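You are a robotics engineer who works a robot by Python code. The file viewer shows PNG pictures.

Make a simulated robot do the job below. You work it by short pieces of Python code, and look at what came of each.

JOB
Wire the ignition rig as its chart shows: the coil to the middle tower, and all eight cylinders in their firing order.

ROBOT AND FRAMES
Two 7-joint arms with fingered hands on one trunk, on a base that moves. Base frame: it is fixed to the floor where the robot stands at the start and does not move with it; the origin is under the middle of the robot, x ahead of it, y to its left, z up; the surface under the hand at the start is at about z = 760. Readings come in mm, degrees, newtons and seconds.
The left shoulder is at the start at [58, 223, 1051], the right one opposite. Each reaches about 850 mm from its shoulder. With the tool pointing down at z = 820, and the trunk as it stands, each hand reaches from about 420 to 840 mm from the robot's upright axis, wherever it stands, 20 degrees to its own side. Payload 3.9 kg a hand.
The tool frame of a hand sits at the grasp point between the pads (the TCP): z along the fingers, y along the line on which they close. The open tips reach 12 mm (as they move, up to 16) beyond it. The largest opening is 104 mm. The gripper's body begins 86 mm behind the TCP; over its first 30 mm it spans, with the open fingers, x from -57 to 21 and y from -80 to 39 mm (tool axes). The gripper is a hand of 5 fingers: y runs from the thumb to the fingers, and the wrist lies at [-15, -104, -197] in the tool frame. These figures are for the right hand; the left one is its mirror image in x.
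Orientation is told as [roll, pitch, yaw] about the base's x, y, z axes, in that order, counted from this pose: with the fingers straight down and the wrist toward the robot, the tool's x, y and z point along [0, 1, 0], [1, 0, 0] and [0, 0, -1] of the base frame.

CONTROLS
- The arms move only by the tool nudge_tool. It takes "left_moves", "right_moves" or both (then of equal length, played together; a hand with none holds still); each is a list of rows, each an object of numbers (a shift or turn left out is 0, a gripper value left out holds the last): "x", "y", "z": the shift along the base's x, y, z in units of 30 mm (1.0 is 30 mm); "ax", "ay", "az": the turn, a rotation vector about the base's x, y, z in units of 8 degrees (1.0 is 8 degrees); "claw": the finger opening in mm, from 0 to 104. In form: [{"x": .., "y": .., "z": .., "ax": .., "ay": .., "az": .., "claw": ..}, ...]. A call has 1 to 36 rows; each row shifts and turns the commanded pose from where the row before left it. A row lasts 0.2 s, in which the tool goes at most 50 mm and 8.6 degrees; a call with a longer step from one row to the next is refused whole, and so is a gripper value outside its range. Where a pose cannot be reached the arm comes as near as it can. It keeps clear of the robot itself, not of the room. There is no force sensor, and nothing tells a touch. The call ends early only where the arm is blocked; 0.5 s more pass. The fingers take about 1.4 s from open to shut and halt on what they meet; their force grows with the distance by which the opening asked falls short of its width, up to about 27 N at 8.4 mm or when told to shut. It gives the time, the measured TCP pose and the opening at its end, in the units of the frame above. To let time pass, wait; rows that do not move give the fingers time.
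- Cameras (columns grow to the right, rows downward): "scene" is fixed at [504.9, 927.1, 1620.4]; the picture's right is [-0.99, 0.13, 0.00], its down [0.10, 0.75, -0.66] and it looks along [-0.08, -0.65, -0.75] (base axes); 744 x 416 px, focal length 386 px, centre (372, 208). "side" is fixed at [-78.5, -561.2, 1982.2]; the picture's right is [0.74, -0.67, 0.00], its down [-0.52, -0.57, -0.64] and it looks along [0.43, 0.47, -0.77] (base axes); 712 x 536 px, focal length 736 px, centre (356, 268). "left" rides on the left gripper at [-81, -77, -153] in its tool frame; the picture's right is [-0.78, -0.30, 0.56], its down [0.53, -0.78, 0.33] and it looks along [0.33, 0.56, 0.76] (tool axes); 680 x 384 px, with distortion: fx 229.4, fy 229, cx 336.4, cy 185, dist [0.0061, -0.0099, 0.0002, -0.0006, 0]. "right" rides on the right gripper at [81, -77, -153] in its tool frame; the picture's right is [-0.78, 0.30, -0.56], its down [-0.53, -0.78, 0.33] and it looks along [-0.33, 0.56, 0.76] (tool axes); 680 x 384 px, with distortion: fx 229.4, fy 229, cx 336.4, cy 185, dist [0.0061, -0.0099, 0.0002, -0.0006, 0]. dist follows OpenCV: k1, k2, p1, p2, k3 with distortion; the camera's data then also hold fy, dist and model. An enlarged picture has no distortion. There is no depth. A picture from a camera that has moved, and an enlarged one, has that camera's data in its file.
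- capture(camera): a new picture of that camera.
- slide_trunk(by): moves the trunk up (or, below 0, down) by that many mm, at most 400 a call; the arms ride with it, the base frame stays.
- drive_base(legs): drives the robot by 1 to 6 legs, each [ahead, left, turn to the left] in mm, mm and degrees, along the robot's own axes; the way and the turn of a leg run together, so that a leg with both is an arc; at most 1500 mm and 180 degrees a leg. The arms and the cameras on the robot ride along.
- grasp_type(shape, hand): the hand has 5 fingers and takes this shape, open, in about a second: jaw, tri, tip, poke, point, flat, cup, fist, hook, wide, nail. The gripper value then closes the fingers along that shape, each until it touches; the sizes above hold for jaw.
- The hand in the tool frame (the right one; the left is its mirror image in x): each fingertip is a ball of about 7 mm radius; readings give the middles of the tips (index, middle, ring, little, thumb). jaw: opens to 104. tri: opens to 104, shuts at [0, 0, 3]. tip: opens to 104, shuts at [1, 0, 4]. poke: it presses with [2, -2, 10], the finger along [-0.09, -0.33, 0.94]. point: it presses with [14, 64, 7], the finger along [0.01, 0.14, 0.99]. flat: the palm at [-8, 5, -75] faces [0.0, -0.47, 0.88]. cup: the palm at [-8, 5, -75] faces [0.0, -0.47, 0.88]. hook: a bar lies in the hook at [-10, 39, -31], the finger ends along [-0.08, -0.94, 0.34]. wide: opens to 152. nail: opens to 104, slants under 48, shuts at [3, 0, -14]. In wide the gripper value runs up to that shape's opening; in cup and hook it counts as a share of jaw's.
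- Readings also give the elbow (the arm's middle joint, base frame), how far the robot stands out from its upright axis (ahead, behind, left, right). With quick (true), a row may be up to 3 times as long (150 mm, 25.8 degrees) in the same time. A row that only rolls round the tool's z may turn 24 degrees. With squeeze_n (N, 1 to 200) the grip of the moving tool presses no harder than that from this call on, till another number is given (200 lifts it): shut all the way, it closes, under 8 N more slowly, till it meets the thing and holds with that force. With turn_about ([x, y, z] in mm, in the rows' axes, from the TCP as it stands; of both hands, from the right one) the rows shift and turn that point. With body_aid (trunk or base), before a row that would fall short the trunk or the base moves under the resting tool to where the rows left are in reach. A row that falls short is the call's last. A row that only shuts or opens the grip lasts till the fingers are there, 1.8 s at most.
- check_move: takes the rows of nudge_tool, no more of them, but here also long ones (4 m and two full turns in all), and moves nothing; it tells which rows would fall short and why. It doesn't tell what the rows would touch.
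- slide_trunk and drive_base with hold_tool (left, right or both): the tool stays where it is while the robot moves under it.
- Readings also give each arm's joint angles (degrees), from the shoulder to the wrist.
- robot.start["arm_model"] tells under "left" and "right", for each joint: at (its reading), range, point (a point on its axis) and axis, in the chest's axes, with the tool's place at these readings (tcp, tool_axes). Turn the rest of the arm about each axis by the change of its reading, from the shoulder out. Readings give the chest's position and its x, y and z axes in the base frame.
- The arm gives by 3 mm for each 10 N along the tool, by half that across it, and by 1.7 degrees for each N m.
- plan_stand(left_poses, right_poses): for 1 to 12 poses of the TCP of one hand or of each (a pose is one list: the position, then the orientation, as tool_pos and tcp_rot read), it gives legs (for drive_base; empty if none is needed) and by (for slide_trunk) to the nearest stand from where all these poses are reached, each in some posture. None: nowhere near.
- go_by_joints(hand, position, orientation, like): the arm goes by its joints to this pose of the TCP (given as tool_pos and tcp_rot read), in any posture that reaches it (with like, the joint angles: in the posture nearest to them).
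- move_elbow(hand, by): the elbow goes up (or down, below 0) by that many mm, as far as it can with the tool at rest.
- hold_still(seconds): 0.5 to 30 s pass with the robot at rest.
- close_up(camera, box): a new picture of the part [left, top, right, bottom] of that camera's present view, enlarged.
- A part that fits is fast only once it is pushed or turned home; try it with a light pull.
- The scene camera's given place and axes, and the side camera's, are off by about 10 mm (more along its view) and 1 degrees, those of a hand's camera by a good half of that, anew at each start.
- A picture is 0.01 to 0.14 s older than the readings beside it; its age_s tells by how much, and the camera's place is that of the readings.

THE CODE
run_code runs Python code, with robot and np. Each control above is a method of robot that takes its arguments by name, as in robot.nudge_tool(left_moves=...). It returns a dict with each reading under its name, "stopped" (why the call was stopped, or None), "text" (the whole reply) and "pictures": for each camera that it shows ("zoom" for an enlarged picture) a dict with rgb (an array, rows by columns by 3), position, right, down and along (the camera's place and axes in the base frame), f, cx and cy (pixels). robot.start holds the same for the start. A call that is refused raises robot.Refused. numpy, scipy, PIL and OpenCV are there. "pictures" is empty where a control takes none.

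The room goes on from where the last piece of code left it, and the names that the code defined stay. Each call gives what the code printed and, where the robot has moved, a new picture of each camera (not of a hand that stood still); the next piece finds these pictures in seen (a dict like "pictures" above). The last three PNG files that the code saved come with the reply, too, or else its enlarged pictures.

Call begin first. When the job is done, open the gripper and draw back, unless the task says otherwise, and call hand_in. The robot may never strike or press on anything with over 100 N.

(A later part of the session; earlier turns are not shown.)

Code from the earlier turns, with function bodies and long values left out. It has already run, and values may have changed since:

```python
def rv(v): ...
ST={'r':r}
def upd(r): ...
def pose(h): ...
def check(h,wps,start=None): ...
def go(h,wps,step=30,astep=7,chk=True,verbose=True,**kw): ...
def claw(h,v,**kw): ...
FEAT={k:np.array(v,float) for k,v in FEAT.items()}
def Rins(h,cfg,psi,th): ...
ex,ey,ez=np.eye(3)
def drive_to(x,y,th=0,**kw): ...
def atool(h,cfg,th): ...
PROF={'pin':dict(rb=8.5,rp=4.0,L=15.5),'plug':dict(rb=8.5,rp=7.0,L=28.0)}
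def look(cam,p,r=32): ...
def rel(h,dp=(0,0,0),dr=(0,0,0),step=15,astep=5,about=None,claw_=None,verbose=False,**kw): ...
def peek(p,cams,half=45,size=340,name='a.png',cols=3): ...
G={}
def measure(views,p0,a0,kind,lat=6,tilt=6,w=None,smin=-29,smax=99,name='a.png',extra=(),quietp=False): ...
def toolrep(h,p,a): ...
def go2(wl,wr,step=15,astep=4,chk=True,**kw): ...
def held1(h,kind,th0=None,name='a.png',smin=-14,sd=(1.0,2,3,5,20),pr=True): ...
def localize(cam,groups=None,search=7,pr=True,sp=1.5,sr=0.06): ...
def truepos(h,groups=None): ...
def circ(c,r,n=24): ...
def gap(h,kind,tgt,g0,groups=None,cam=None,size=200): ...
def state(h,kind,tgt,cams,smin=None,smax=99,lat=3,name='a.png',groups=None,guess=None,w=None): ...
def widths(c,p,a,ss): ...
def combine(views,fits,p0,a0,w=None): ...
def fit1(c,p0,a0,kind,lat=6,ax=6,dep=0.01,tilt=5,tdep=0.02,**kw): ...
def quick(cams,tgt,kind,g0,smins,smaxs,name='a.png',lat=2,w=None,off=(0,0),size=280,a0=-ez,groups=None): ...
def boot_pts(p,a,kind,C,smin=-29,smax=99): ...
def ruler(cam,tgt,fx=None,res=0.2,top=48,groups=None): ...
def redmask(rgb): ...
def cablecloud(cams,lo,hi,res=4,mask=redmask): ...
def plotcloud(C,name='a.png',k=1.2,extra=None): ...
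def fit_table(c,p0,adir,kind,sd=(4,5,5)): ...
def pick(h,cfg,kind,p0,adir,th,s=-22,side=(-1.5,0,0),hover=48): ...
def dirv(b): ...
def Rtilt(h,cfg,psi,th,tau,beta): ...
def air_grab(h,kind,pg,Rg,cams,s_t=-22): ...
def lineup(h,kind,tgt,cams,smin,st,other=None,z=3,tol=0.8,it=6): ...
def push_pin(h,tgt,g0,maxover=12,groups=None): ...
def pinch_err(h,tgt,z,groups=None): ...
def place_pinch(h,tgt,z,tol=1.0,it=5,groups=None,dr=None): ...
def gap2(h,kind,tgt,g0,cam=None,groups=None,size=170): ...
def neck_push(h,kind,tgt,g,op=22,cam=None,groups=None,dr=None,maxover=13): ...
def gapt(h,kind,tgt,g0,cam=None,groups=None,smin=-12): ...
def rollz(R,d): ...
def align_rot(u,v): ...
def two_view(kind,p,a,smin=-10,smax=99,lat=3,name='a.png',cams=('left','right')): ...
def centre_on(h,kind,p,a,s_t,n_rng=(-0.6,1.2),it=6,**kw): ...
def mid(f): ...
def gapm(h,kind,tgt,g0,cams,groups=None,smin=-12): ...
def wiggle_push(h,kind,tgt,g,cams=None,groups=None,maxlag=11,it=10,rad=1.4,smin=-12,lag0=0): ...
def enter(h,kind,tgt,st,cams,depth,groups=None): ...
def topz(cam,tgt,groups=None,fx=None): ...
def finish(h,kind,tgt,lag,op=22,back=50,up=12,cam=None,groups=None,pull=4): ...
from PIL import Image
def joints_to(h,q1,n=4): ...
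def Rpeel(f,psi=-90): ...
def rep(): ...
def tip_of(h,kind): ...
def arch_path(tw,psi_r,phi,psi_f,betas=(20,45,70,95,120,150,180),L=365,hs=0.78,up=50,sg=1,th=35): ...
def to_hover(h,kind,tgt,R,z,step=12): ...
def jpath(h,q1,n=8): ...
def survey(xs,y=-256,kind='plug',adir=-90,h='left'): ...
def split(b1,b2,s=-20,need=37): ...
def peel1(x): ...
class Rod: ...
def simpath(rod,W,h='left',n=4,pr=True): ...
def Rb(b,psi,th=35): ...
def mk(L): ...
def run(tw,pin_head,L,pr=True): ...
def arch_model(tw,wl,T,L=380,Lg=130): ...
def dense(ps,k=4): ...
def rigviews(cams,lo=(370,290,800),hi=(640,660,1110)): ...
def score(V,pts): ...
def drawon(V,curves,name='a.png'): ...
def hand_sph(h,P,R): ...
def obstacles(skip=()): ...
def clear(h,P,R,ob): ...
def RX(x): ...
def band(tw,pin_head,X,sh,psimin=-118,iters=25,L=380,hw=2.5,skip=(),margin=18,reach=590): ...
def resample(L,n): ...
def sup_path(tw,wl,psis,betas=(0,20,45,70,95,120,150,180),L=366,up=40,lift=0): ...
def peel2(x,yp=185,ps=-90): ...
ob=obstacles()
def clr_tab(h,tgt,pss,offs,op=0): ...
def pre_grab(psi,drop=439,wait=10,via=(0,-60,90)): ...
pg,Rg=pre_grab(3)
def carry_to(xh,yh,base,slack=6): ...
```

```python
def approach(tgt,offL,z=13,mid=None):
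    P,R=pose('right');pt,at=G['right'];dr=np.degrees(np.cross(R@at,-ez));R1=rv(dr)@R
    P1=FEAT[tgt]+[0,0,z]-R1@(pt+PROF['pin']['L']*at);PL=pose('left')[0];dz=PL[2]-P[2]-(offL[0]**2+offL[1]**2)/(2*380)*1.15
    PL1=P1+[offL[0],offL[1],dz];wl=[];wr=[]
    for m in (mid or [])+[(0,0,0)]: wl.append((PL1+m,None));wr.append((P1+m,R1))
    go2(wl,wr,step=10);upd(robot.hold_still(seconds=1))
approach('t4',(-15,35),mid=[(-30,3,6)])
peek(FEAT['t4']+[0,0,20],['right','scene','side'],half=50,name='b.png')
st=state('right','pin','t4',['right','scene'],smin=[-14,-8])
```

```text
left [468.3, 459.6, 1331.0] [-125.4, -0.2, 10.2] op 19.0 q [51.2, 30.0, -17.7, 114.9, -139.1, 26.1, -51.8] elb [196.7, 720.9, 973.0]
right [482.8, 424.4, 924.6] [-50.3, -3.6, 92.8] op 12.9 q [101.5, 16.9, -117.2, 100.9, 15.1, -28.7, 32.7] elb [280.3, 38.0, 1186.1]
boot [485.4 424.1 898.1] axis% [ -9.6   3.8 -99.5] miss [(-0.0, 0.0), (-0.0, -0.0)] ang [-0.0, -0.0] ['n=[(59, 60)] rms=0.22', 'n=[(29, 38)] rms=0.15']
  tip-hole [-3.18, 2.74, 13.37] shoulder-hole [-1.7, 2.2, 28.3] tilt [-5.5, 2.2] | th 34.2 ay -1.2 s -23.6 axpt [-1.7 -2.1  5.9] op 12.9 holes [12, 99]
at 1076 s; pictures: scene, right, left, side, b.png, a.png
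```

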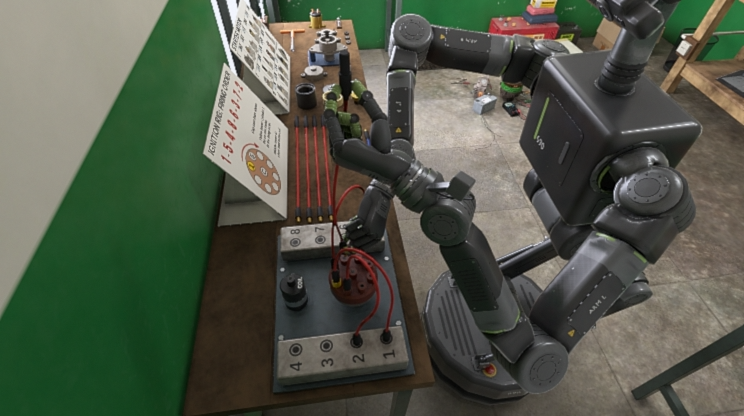

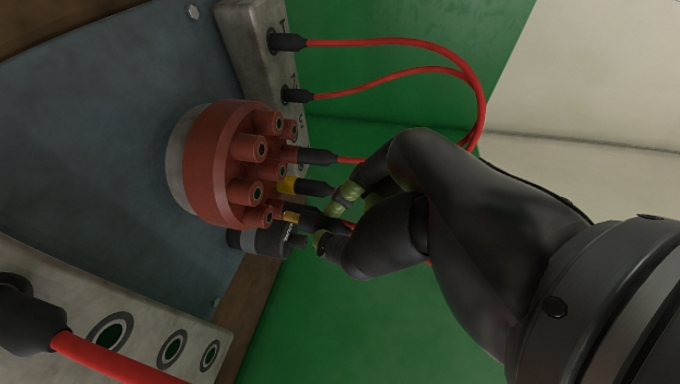

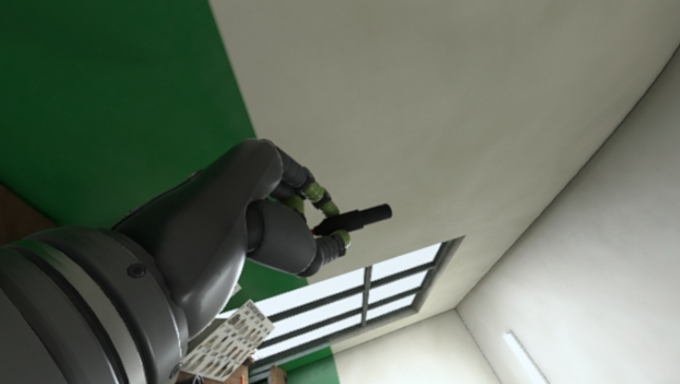

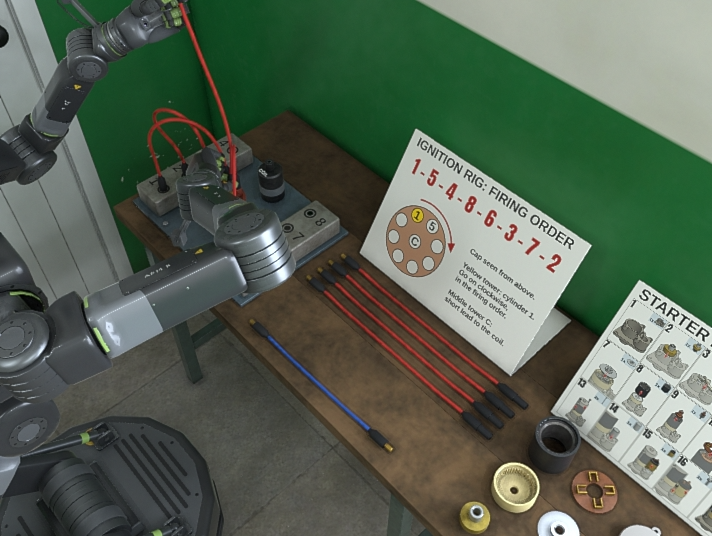

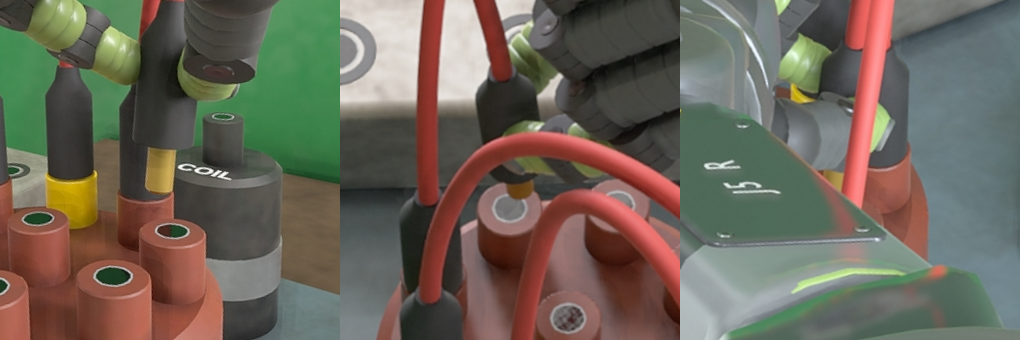

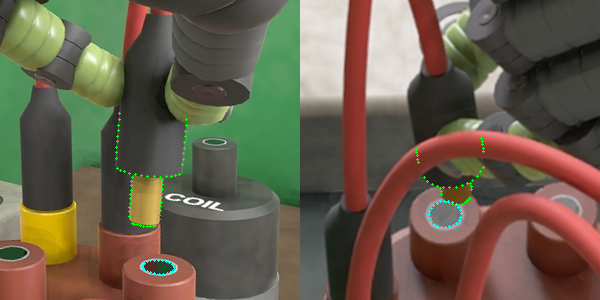

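```python
cams=['right','scene'];sm=[-14,-29]
st=state('right','pin','t4',cams,smin=sm,name='b.png')
st=lineup('right','pin','t4',cams,sm,st,other=[-8,0,-6],z=4.5,tol=0.9)
_=state('right','pin','t4',['right'],name='c.png')
```

```text
boot [485.5 424.1 898.1] axis% [ -9.6   3.6 -99.5] miss [(-0.0, 0.0), (-0.0, -0.1)] ang [-0.0, -0.0] ['n=[(58, 60)] rms=0.19', 'n=[(52, 66)] rms=0.15']
  tip-hole [-3.12, 2.76, 13.36] shoulder-hole [-1.7, 2.2, 28.3] tilt [-5.5, 2.0] | th 34.2 ay -1.3 s -23.6 axpt [-1.8 -2.   6. ] op 12.9 holes [12, 99]
boot [487.4 421.9 890.3] axis% [   1.4    0.  -100. ] miss [(-0.0, 0.0), (-0.0, -0.3)] ang [0.0, 0.0] ['n=[(56, 58)] rms=0.16', 'n=[(51, 64)] rms=0.20']
  tip-hole [0.43, -0.04, 5.48] shoulder-hole [0.2, -0.0, 20.5] tilt [0.8, 0.0] | th 35.2 ay -1.4 s -24.2 axpt [-0.7 -1.3  4.4] op 12.9 holes [10, 99]
   n=[(57, 58)] rms=0.13 x=[ 0.   1.7 -0.5 -0.  -2. ]
  tip-hole [-0.07, -0.3, 5.98] shoulder-hole [-0.7, -0.5, 21.0] tilt [2.6, 0.9] | th 37.1 ay -0.6 s -23.6 axpt [ 0.3 -2.1  3. ] op 12.9 holes [10]
at 1078 s; pictures: scene, right, left, side, b.png, a.png, c.png
```

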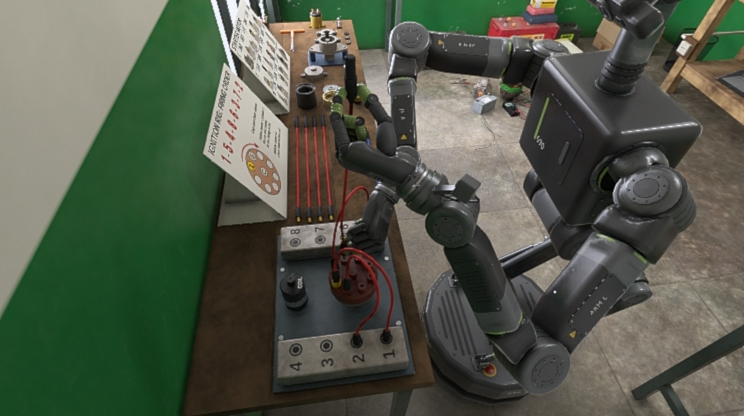

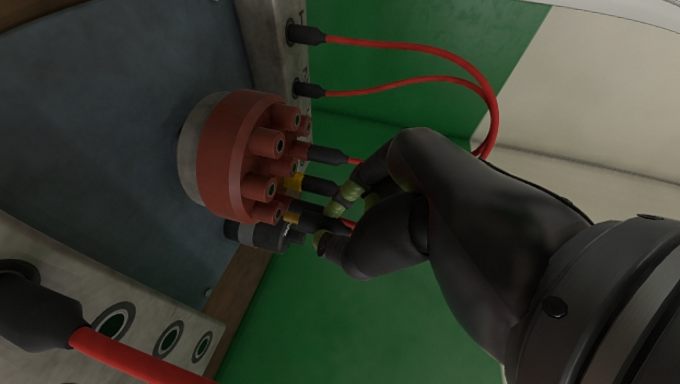

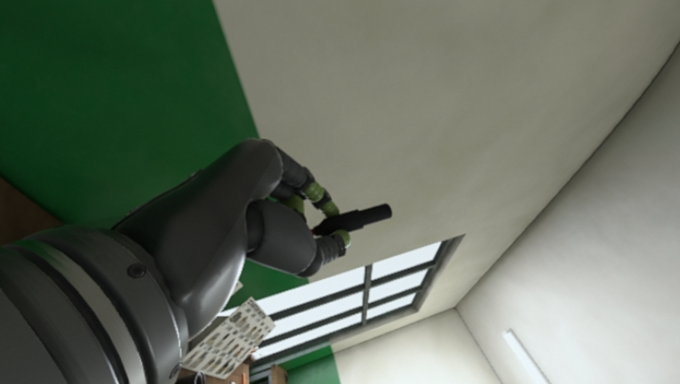

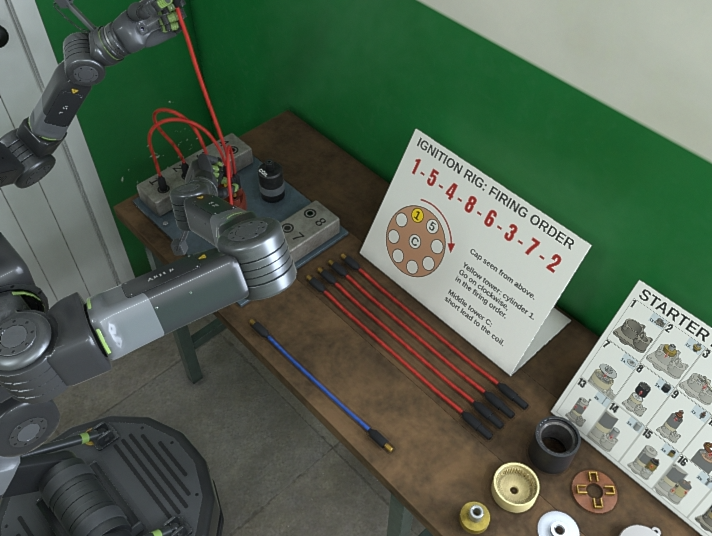

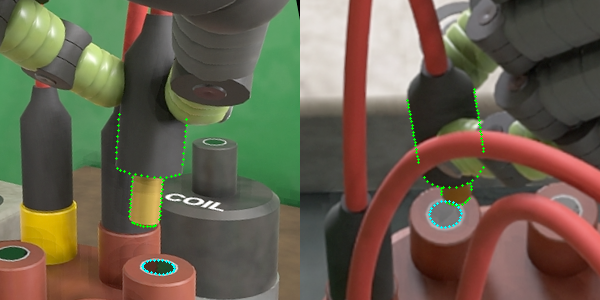

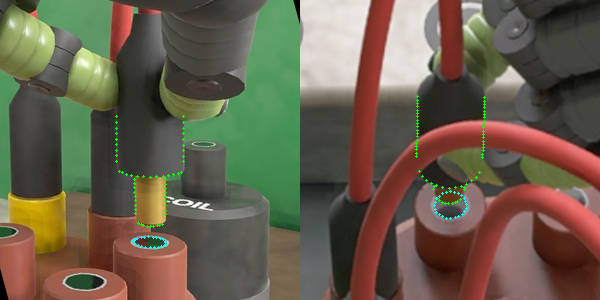

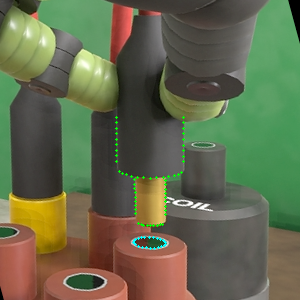

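```python
def seat_pin(tgt,st,op=21,back=50,up=12):
    rel('left',[0,0,-9],step=4)
    g=enter('right','pin',tgt,st,['right'],4.5)
    rel('left',[0,0,-8],step=4)
    g,lag=wiggle_push('right','pin',tgt,g,['right'],it=12)
    Image.open('a.png').save('b.png')
    if g<0.8: finish('right','pin',tgt,lag,op=op,back=back,up=up)
    rep();return g,lag
g,lag=seat_pin('t4',st)
```

```text
entered: gap 11.7 lat [ 0.1 -0.1] tilt [-0.   0.1] n=[(36, 37)] rms=0.16 holes 9 gaps [11.7]
  gap 9.96 tilt [0.2, -0.4] lag 1.1 slip 2.2 wig 0 n=[(30, 31)] rms=0.14 holes 9 gaps [10.0]
  gap 6.14 tilt [-0.0, 0.1] lag 2.2 slip 2.3 wig 0 n=[(29, 29)] rms=0.16 holes 8 gaps [6.1]
  gap 4.87 tilt [0.3, -0.6] lag 4.4 slip 3.8 wig 0 n=[(29, 29)] rms=0.16 holes 8 gaps [4.9]
  gap 4.20 tilt [0.4, -0.8] lag 8.6 slip 3.9 wig 1 n=[(28, 29)] rms=0.16 holes 8 gaps [4.2]
  gap -0.48 tilt [0.1, -0.2] lag 6.9 slip 3.4 wig 1 n=[(29, 29)] rms=0.19 holes 8 gaps [-0.5]
  pressed top None [480.2 422.8 891.7]
  pulled top None [481.4 422.4 893.4]
  free top None
t 1096.0 base [-59.1, 342.8, -0.5] chest [-70.6, 342.0, 1152.0] [-267.0, 125.0]
  left [460.4, 459.1, 1309.0] [-125.2, -0.1, 10.3] op 14.7 q [46.4, 30.3, -16.8, 117.5, -140.2, 24.4, -52.3] elb [176.5, 719.6, 955.6]
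  right [430.8, 417.9, 905.6] [-55.6, -1.4, 93.2] op 20.8 q [96.0, 18.8, -116.4, 112.1, 4.5, -43.1, 32.7] elb [281.8, 26.3, 1156.3]
at 1096 s; pictures: scene, right, left, side, b.png, a.png
```

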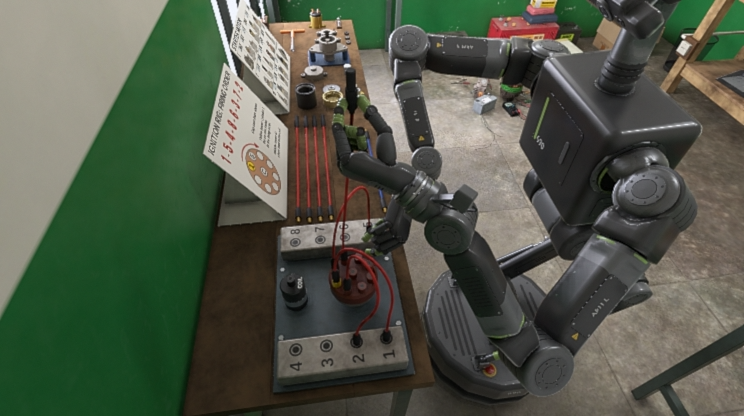

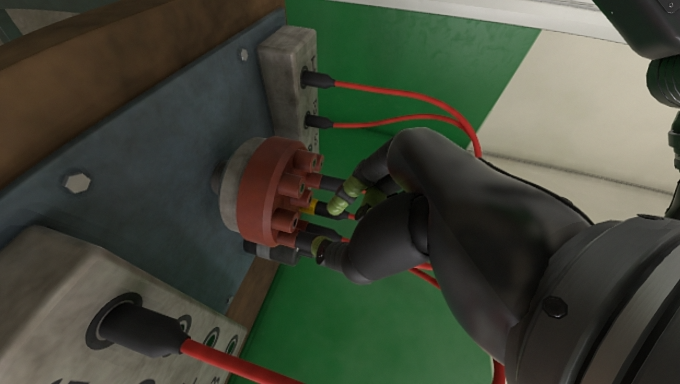

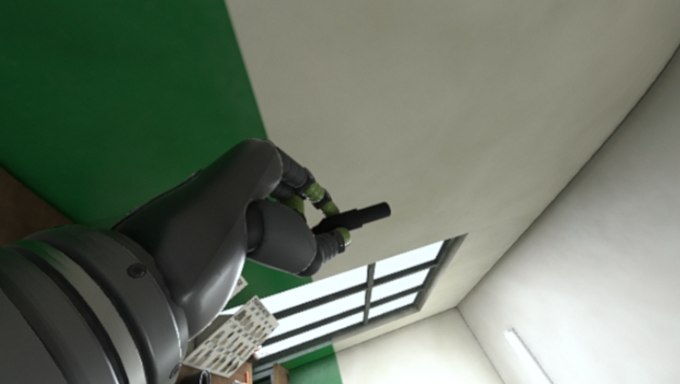

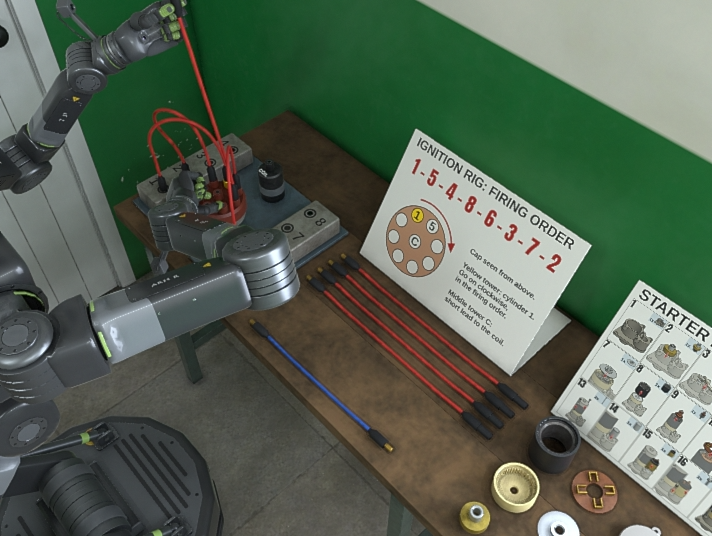

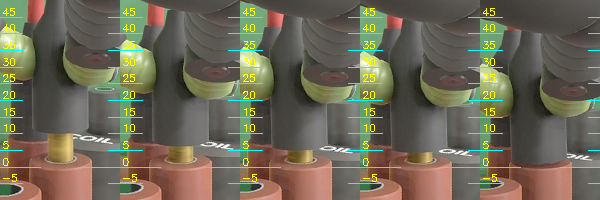

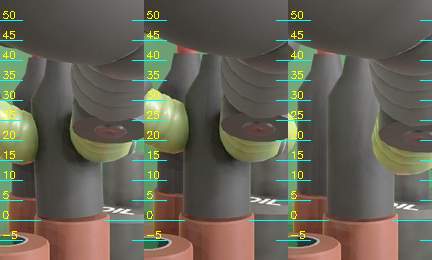

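```python
RR=pose('right')[1]
go('right',[([365,415,930],RR),([350,250,960],RR),([380,100,980],Rins('right','A',20,35))],step=20)
rel('left',[8,-5,-6],step=5)
drive_to(-15,415,hold_tool='left');rep()
held1('left','plug',sd=(2,3,3,4,8))
W4=sup_path('t4','w4',[-80,-72,-62,-52,-45,-42,-40,-40],up=25)[1:]
print(check('left',W4+[(FEAT['w4']+[0,0,15],Rins('left','A',-40,35))])[1][:300])
```

```text
right at [378.1  98.2 978.5] [-54.9   0.1 109.9] err [-1.9 -1.8 -1.5] [-0.1  0.1 -0.1] q [18.8, 73.0, -14.0, 119.8, 114.0, -47.3, -109.3] elb [6.2, -196.5, 1058.4]
base [-17.7, 414.6, -0.6] L [469.0, 452.5, 1302.8] R [422.6, 168.8, 979.0] out [518.0, 386.0, 361.0, 613.0] t 1110.3
t 1110.3 base [-17.7, 414.6, -0.6] chest [-27.8, 411.5, 1152.2] [-267.0, 125.0]
  left [469.0, 452.5, 1302.8] [-125.2, -0.1, 10.2] op 17.1 q [43.7, 14.2, -18.9, 124.4, -156.0, 35.4, -51.9] elb [232.8, 705.2, 917.3]
  right [422.6, 168.8, 979.0] [-54.8, 0.0, 109.8] op 20.8 q [18.9, 73.0, -14.1, 119.8, 113.9, -47.3, -109.2] elb [49.5, -122.9, 1058.2]
  t 1110.3 op 17.1 n=[(79, 81)] rms=0.12 left in tool: shoulder [-15.5  -1.   19.2] th 30.0 ay -3.6 grip s -21.3 axis pt [2.9 0.3 8.6]
left hand would fall short: row 2, 3, 4, 5, 6 (row 2: joint 5 at its end (1 is at the shoulder); short by 81.0 mm and 27.0 degrees; another posture of the arm reaches the last pose; with body_aid the robot looks for a place from which the rows are in reach)
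left fingertips at the last pose, as now b
at 1110 s; pictures: scene, right, left, side, a.png
```

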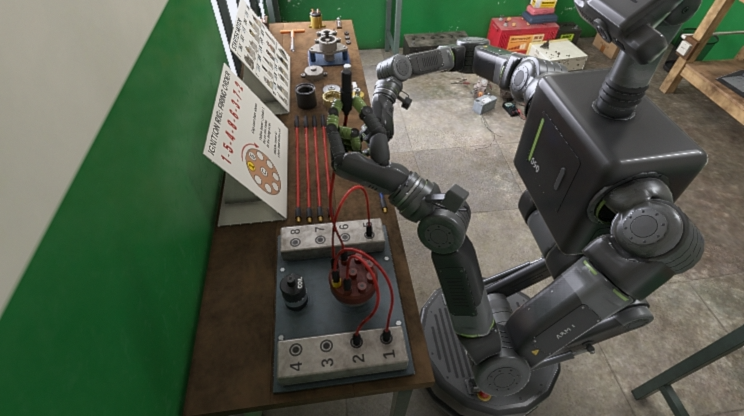

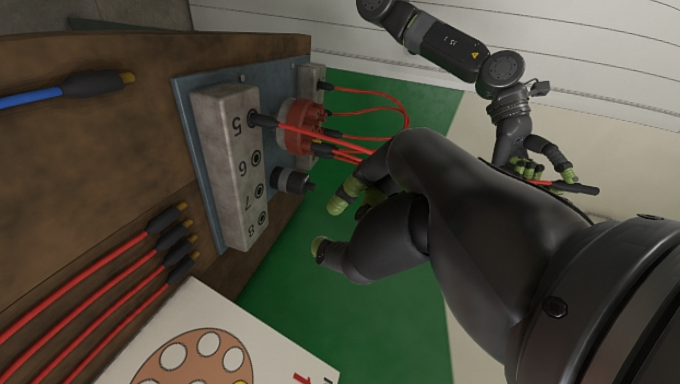

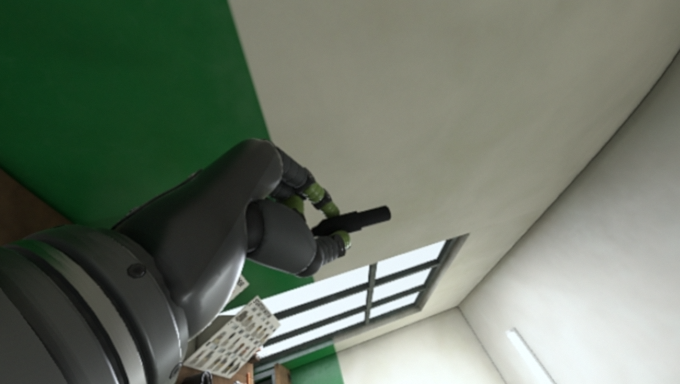

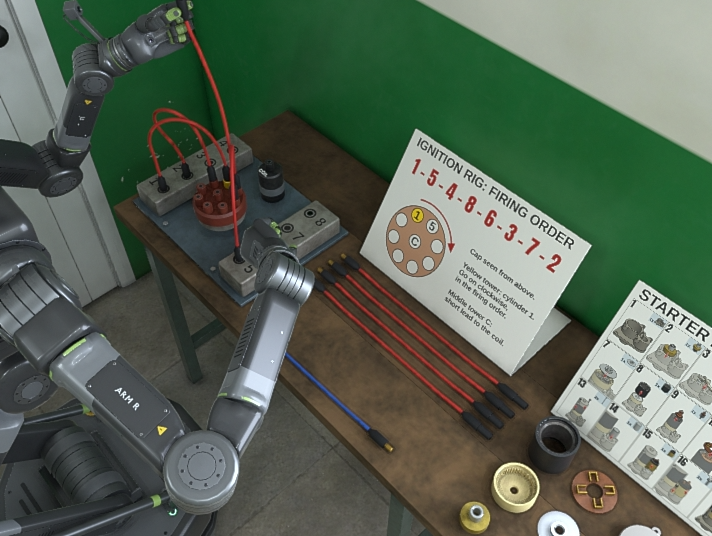

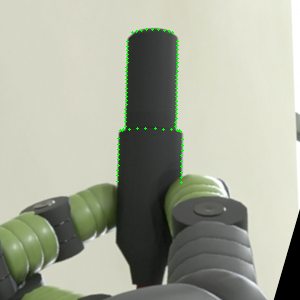

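```python
upd(robot.move_elbow(hand='left',by=200));rep()
print(check('left',W4+[(FEAT['w4']+[0,0,15],Rins('left','A',-40,35))])[1][:300])
P,R=pose('left');G['left']=(np.array([-17.8,-0.5,15.]),atool('left','A',34));p0=P+R@G['left'][0]
p,a,f=measure([look(c,p0,40) for c in('left','scene','right')],p0,R@G['left'][1],'plug',lat=6,smin=[-12,-12,-12],name='a.png');toolrep('left',p,a)
```

```text
t 1111.3 base [-17.7, 414.5, -0.6] chest [-27.7, 411.7, 1152.1] [-267.0, 125.0]
  left [468.9, 453.1, 1302.2] [-125.3, -0.1, 10.2] op 17.5 q [46.0, 19.8, -23.3, 124.4, -162.1, 33.0, -41.0] elb [238.1, 739.8, 934.0]
  right [422.6, 169.0, 979.0] [-54.8, 0.0, 109.8] op 20.8 q [18.9, 73.0, -14.1, 119.8, 113.9, -47.3, -109.2] elb [49.5, -122.9, 1058.2]
left hand would fall short: row 2, 3, 4, 5, 6 (row 2: joint 5 at its end (1 is at the shoulder); short by 80.0 mm and 27.0 degrees; another posture of the arm reaches the last pose; with body_aid the robot looks for a place from which the rows are in reach)
left fingertips at the last pose, as now b
boot [ 467.9  453.5 1327. ] axis% [ 1.5  4.2 99.9] miss [(0.2, -0.6), (-0.2, 0.9), (-0.1, 0.6)] ang [0.0, -0.1, -0.1] ['n=[(75, 79)] rms=0.17', 'n=[(77, 81)] rms=0.23', 'n=[(67, 73)] rms=0.11']
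left in tool: shoulder [-20.6  -0.8  13.8] th 33.1 ay 1.4 grip s -22.9 axis pt [-1.4 -1.4  1.4]
at 1112 s; pictures: scene, side, a.png
```

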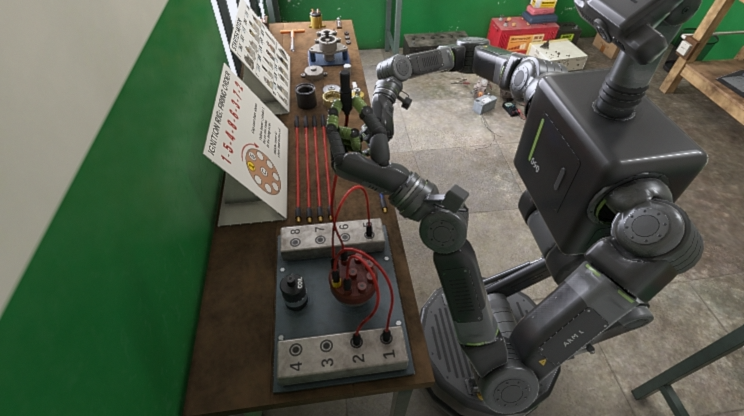

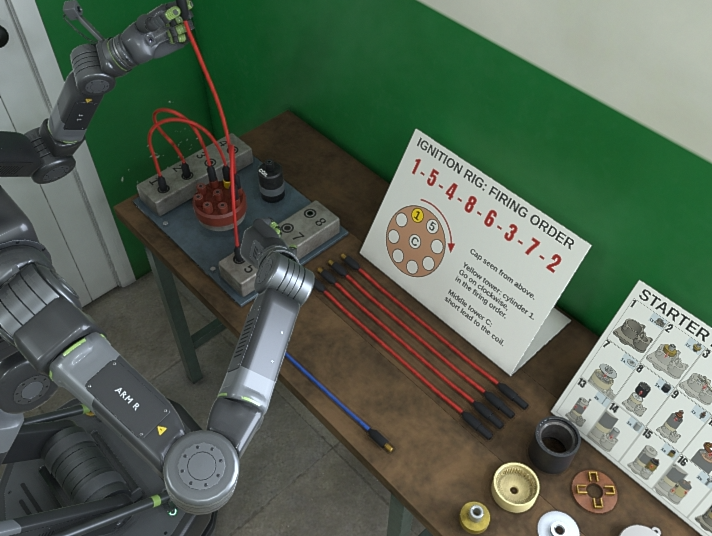

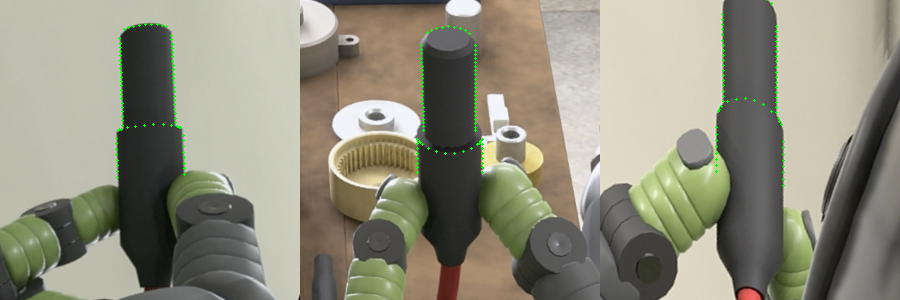

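```python
for psis in([-95,-90,-80,-70,-60,-50,-45,-40],[-105,-100,-92,-82,-72,-60,-50,-45],[-95,-85,-70,-55,-45,-42,-40,-40],[-110,-95,-75,-60,-45,-42,-40,-40]):
    W4=sup_path('t4','w4',psis,up=25);W4[0]=(pose('left')[0],W4[0][1]);W4e=W4+[(FEAT['w4']+[0,0,18],Rins('left','A',psis[-1],35))]
    rod=Rod(FEAT['t4']+[0,0,41],-80);o=simpath(rod,[pose('left')]+W4e,pr=False)
    print(psis,[round(v[0],1) for v in o],check('left',W4e)[1][:130])
```

```text
[-95, -90, -80, -70, -60, -50, -45, -40] [np.float64(3.4), np.float64(2.0), np.float64(1.0), np.float64(-1.0), np.float64(-1.2), np.float64(-1.0), np.float64(-1.0), np.float64(-1.0), np.float64(-1.4)] every row is in reach
left fingertips at the last pose, as now bent (base frame): [[601.0, 592.0, 831.0], [575.0, 632.0, 874.0], [
[-105, -100, -92, -82, -72, -60, -50, -45] [np.float64(3.3), np.float64(1.6), np.float64(-1.0), np.float64(-2.2), np.float64(-2.2), np.float64(-1.9), np.float64(-1.5), np.float64(-1.3), np.float64(-1.6)] every row is in reach
left fingertips at the last pose, as now bent (base frame): [[600.0, 592.0, 831.0], [577.0, 634.0, 874.0], [
[-95, -85, -70, -55, -45, -42, -40, -40] [np.float64(3.4), np.float64(2.0), np.float64(1.0), np.float64(-0.4), np.float64(-0.6), np.float64(-0.7), np.float64(-0.7), np.float64(-0.8), np.float64(-1.4)] every row is in reach
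left fingertips at the last pose, as now bent (base frame): [[600.0, 592.0, 831.0], [574.0, 632.0, 874.0], [
[-110, -95, -75, -60, -45, -42, -40, -40] [np.float64(3.3), np.float64(1.4), np.float64(0.9), np.float64(-0.5), np.float64(-0.6), np.float64(-0.7), np.float64(-0.7), np.float64(-0.8), np.float64(-1.4)] every row is in reach
left fingertips at the last pose, as now bent (base frame): [[600.0, 592.0, 831.0], [574.0, 632.0, 874.0], [
at 1112 s; pictures: scene, side
```

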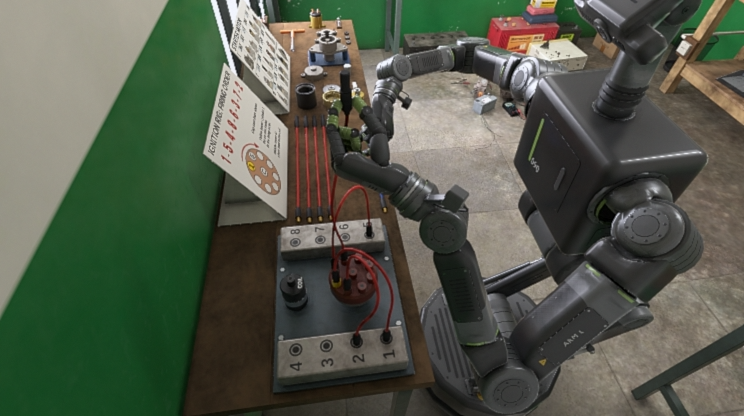

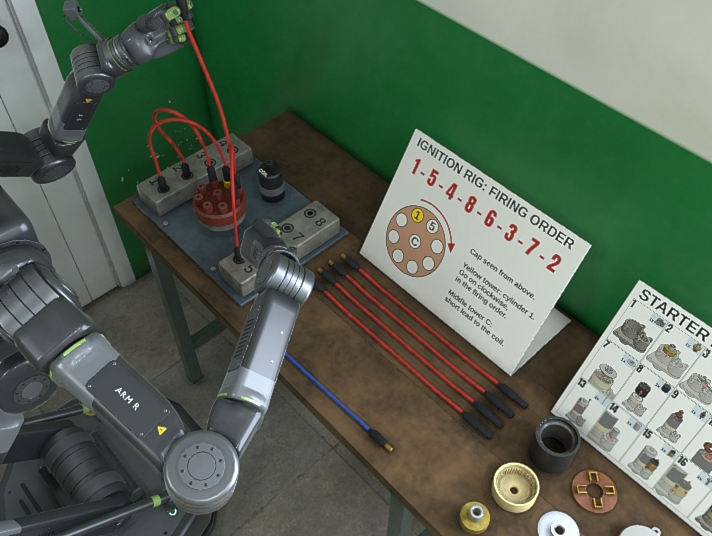

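```python
W4=sup_path('t4','w4',[-100,-92,-80,-70,-60,-50,-45,-40],up=25)
go('left',[(pose('left')[0],W4[0][1])],astep=4)
upd(robot.move_elbow(hand='left',by=120));print(ST['r']['left_elbow'],ST['r']['left_joint angles'])
ok,t=check('left',W4[1:]+[(FEAT['w4']+[0,0,18],Rins('left','A',-40,35))]);print(ok)
if ok:
    for w in W4[1:]:
        go('left',[w],step=18,astep=6);e=ST['r']['left_elbow']
        if e[0]>280 and e[2]<880: print('elbow low');break
```

```text
left at [ 467.9  453.5 1303.7] [-125.2   -0.1  -10.3] err [-1.   0.4  1.5] [-0.2 -0.1 -0.3] q [61.5, 41.2, -42.9, 113.4, -126.4, 3.4, -45.7] elb [238.9, 837.2, 1026.7]
[240.6, 838.9, 1030.9] [61.6, 41.5, -43.5, 113.4, -129.6, 3.0, -42.4]
True
left at [ 528.4  471.1 1286.3] [-124.8   20.1   -2. ] err [ 2.2  0.7 -0.8] [ 0.2  0.1 -0.1] q [59.2, 35.8, -33.0, 112.7, -132.5, 30.1, -32.6] elb [251.1, 817.2, 1011.3]
left at [ 568.7  530.6 1255.5] [-125.3   45.     9.8] err [-1.9  1.4  0.5] [-0.2 -0.   0. ] q [61.3, 36.7, -27.5, 113.6, -134.3, 57.4, -13.8] elb [251.3, 819.6, 1026.1]
left at [ 603.7  578.4 1201.5] [-123.9   70.1   21.1] err [-1.7 -1.2 -0.9] [0.3 0.2 0.1] q [65.3, 36.5, -27.3, 106.3, -128.7, 75.3, -0.8] elb [258.6, 819.9, 1038.2]
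left at [ 628.6  615.9 1136.7] [  55.2   85.2 -149.7] err [1.4 0.1 0.6] [ 0.1 -0.2  0.1] q [66.2, 34.5, -26.6, 95.9, -123.5, 85.8, 12.3] elb [270.2, 811.6, 1038.9]
left at [ 635.2  633.4 1063.9] [  55.    59.9 -140. ] err [ 0.3 -0.6 -0.1] [-0.1  0.1  0. ] q [64.2, 31.8, -24.1, 85.3, -116.9, 90.9, 25.3] elb [269.8, 800.1, 1028.8]
left at [628.7 627.5 984.2] [  55.    30.  -134.8] err [ 0.2 -1.8  2.1] [-0.   0.   0.2] q [60.2, 28.0, -18.9, 70.0, -104.6, 92.8, 32.6] elb [267.7, 781.3, 1004.1]
left at [607.8 602.  915.2] [  55.2    0.1 -130. ] err [ 0.2  0.7 -2.1] [-0.1 -0.2 -0. ] q [54.1, 22.8, -10.9, 57.3, -93.3, 93.8, 39.4] elb [263.2, 757.9, 973.0]
at 1125 s; pictures: scene, left, side
```

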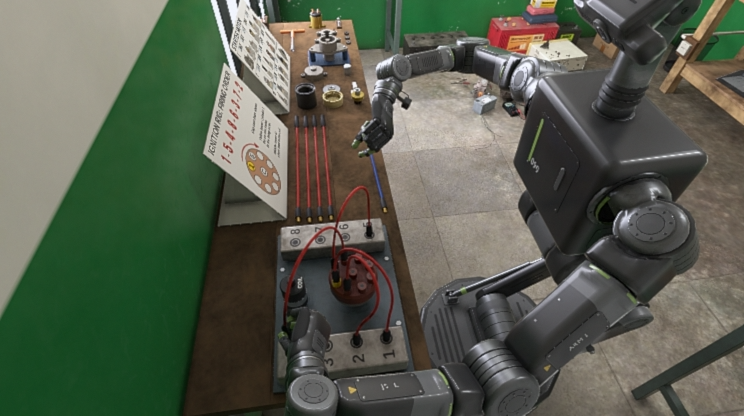

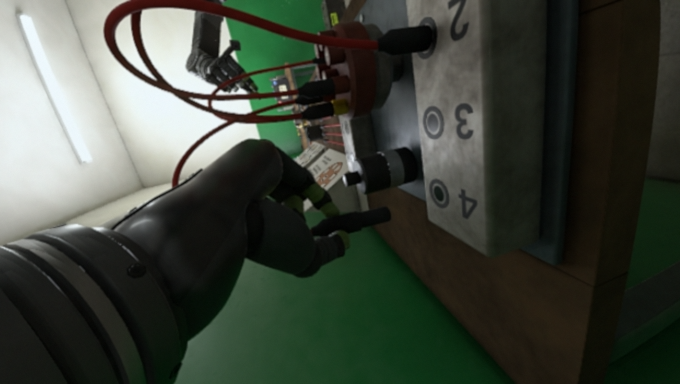

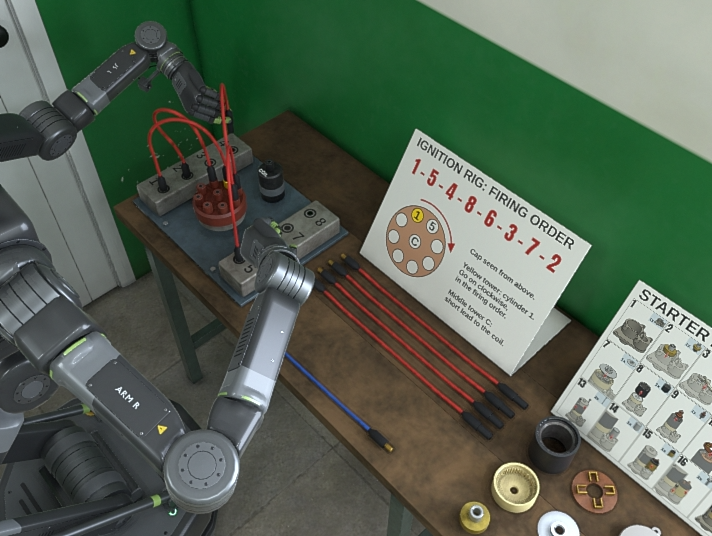

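```python
to_hover('left','plug','w4',Rins('left','A',-40,34),16)
peek(FEAT['w4']+[0,0,35],['left','scene','side','right'],half=55,name='b.png',cols=4)
st=state('left','plug','w4',['left','side'],smin=[-12,-8])
```

```text
left at [606.  601.  883.9] [  55.8   -0.3 -130. ] err [-1.9  0.2  0.5] [-0.1  0.3 -0. ] q [52.1, 22.4, -11.2, 54.4, -92.9, 91.9, 34.7] elb [252.7, 752.8, 962.6]
boot [610.8 600.7 862.6] axis% [  2.7   3.3 -99.9] miss [(0.0, 0.0), (0.0, -0.3)] ang [-0.0, -0.0] ['n=[(76, 79)] rms=0.16', 'n=[(56, 67)] rms=0.11']
  tip-hole [3.94, 0.38, 20.29] shoulder-hole [3.2, -0.5, 48.0] tilt [1.6, 1.9] | th 34.2 ay -2.7 s -20.7 axpt [ 0.4 -2.2  4. ] op 17.3 holes [1, 99]
at 1127 s; pictures: scene, left, side, b.png, a.png
```

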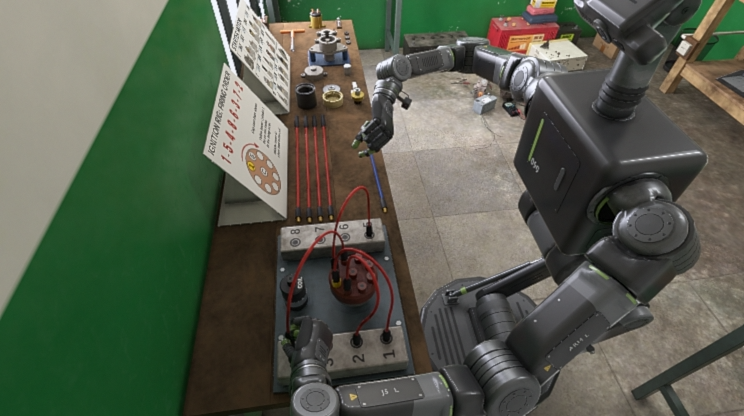

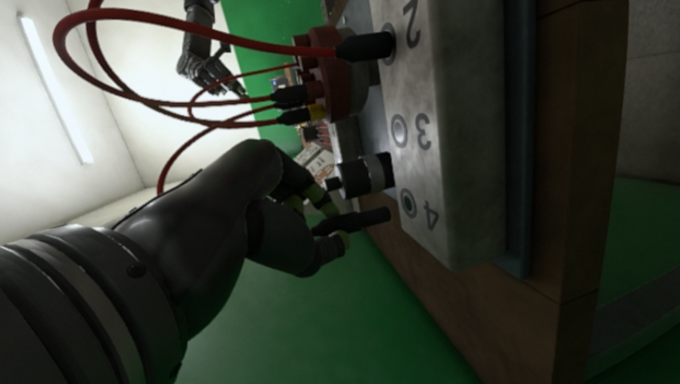

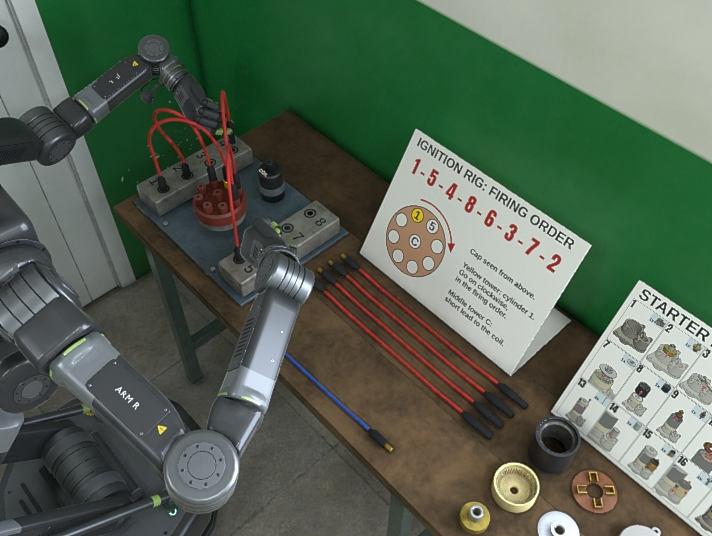

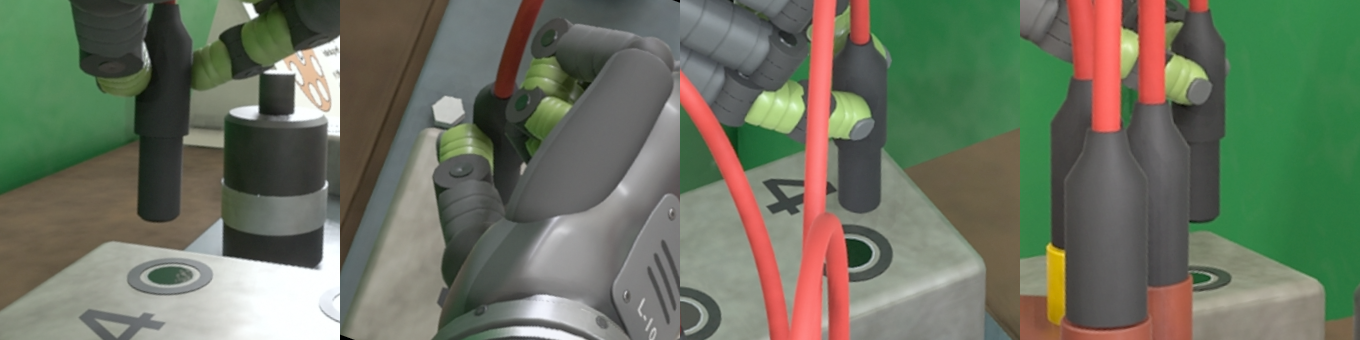

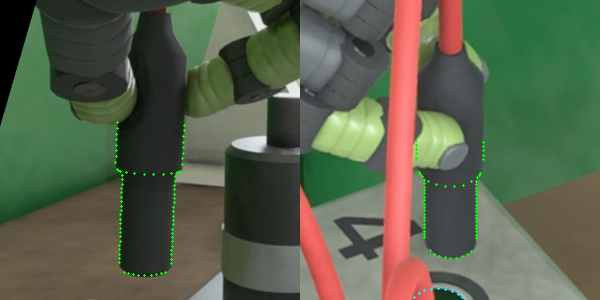

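```python
cams=['left','side'];sm=[-12,-4]
localize('left')
st=lineup('left','plug','w4',cams,sm,st,z=4.5,tol=0.9)
localize('left');_=None
```

```text
loc left [0.11, -0.36, 0.98] [-0.0, -0.0, -0.0] {'w4': 0.0}
boot [607.1 601.4 846.5] axis% [  -1.5   -0.2 -100. ] miss [(0.0, 0.0), (0.0, -0.2)] ang [0.0, 0.0] ['n=[(76, 79)] rms=0.19', 'n=[(40, 63)] rms=0.13']
  tip-hole [-0.87, 0.09, 4.1] shoulder-hole [-0.4, 0.1, 31.8] tilt [-0.9, -0.1] | th 33.4 ay -2.1 s -21.5 axpt [0.3 0.3 3.9] op 17.4 holes [1, 99]
  loc left [0.84, 0.15, 0.56] [0.0, -0.0, 0.0] {'w4': 0.0}
at 1129 s; pictures: scene, left, side, a.png
```

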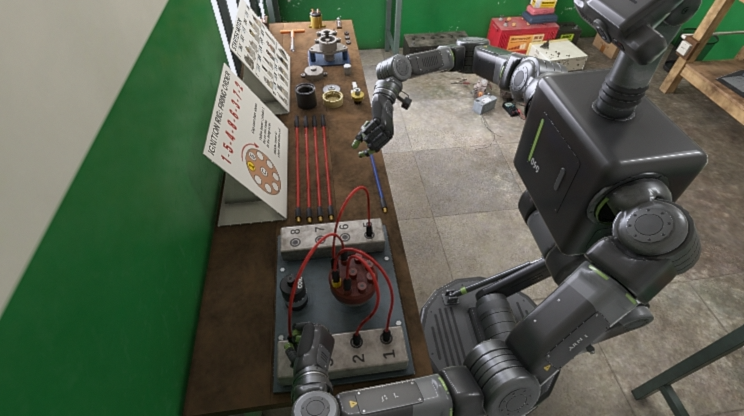

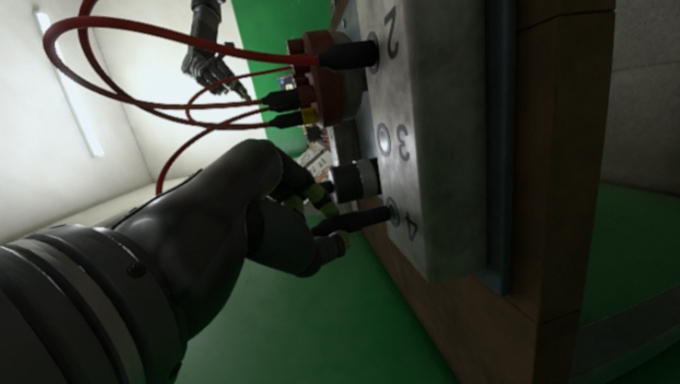

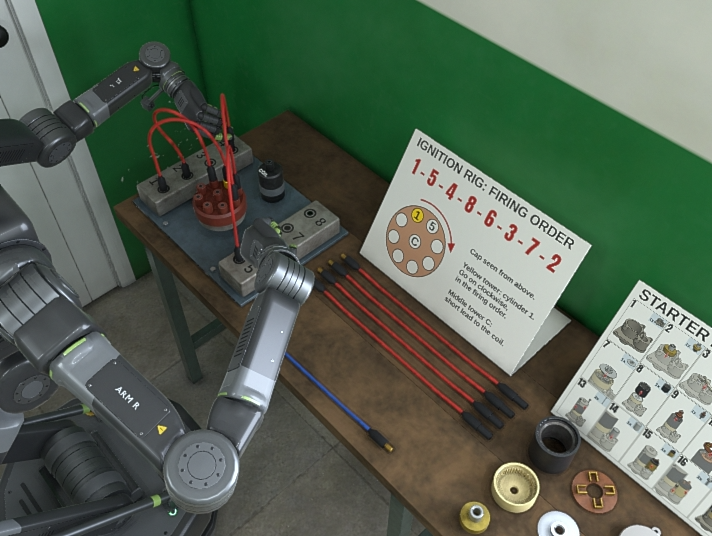

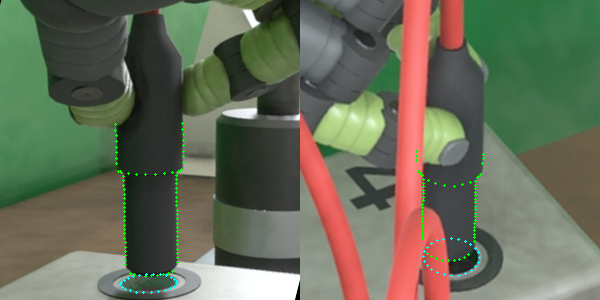

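```python
rel('left',[0.6,0,0]);gp=[['w3']]
g=enter('left','plug','w4',st,['left'],7,groups=gp)
g,lag=wiggle_push('left','plug','w4',g,['left'],groups=gp,it=12)
peek(FEAT['w4']+[0,0,20],['left','side'],half=40,name='b.png');print(topz('side','w4'),topz('left','w4',gp))
```

```text
entered: gap 21.6 lat [-0.4 -0.2] tilt [-0.7 -0.3] n=[(53, 54)] rms=0.17 holes 0 gaps [21.6]
  gap 18.53 tilt [-0.5, -0.2] lag 1.0 slip 1.0 wig 0 n=[(46, 48)] rms=0.15 holes 0 gaps [18.5]
  gap 12.87 tilt [-1.0, -0.5] lag 0.2 slip 1.1 wig 0 n=[(38, 40)] rms=0.16 holes 0 gaps [12.9]
  gap 11.16 tilt [0.2, 0.1] lag 3.4 slip 1.2 wig 0 n=[(34, 36)] rms=0.13 holes 0 gaps [11.2]
  gap 9.63 tilt [0.3, 0.2] lag 6.6 slip 1.5 wig 0 n=[(33, 34)] rms=0.13 holes 0 gaps [9.6]
  gap 8.86 tilt [0.3, 0.2] lag 9.6 slip 2.1 wig 1 n=[(32, 32)] rms=0.11 holes 0 gaps [8.9]
  gap 4.68 tilt [0.1, 0.1] lag 5.8 slip 3.1 wig 1 n=[(26, 28)] rms=0.13 holes 0 gaps [4.7]
  gap -1.44 tilt [-0.1, -0.1] lag 7.7 slip 0.1 wig 0 n=[(28, 28)] rms=0.20 holes 0 gaps [-1.4]
40.7 None
at 1140 s; pictures: scene, left, side, a.png, b.png
```

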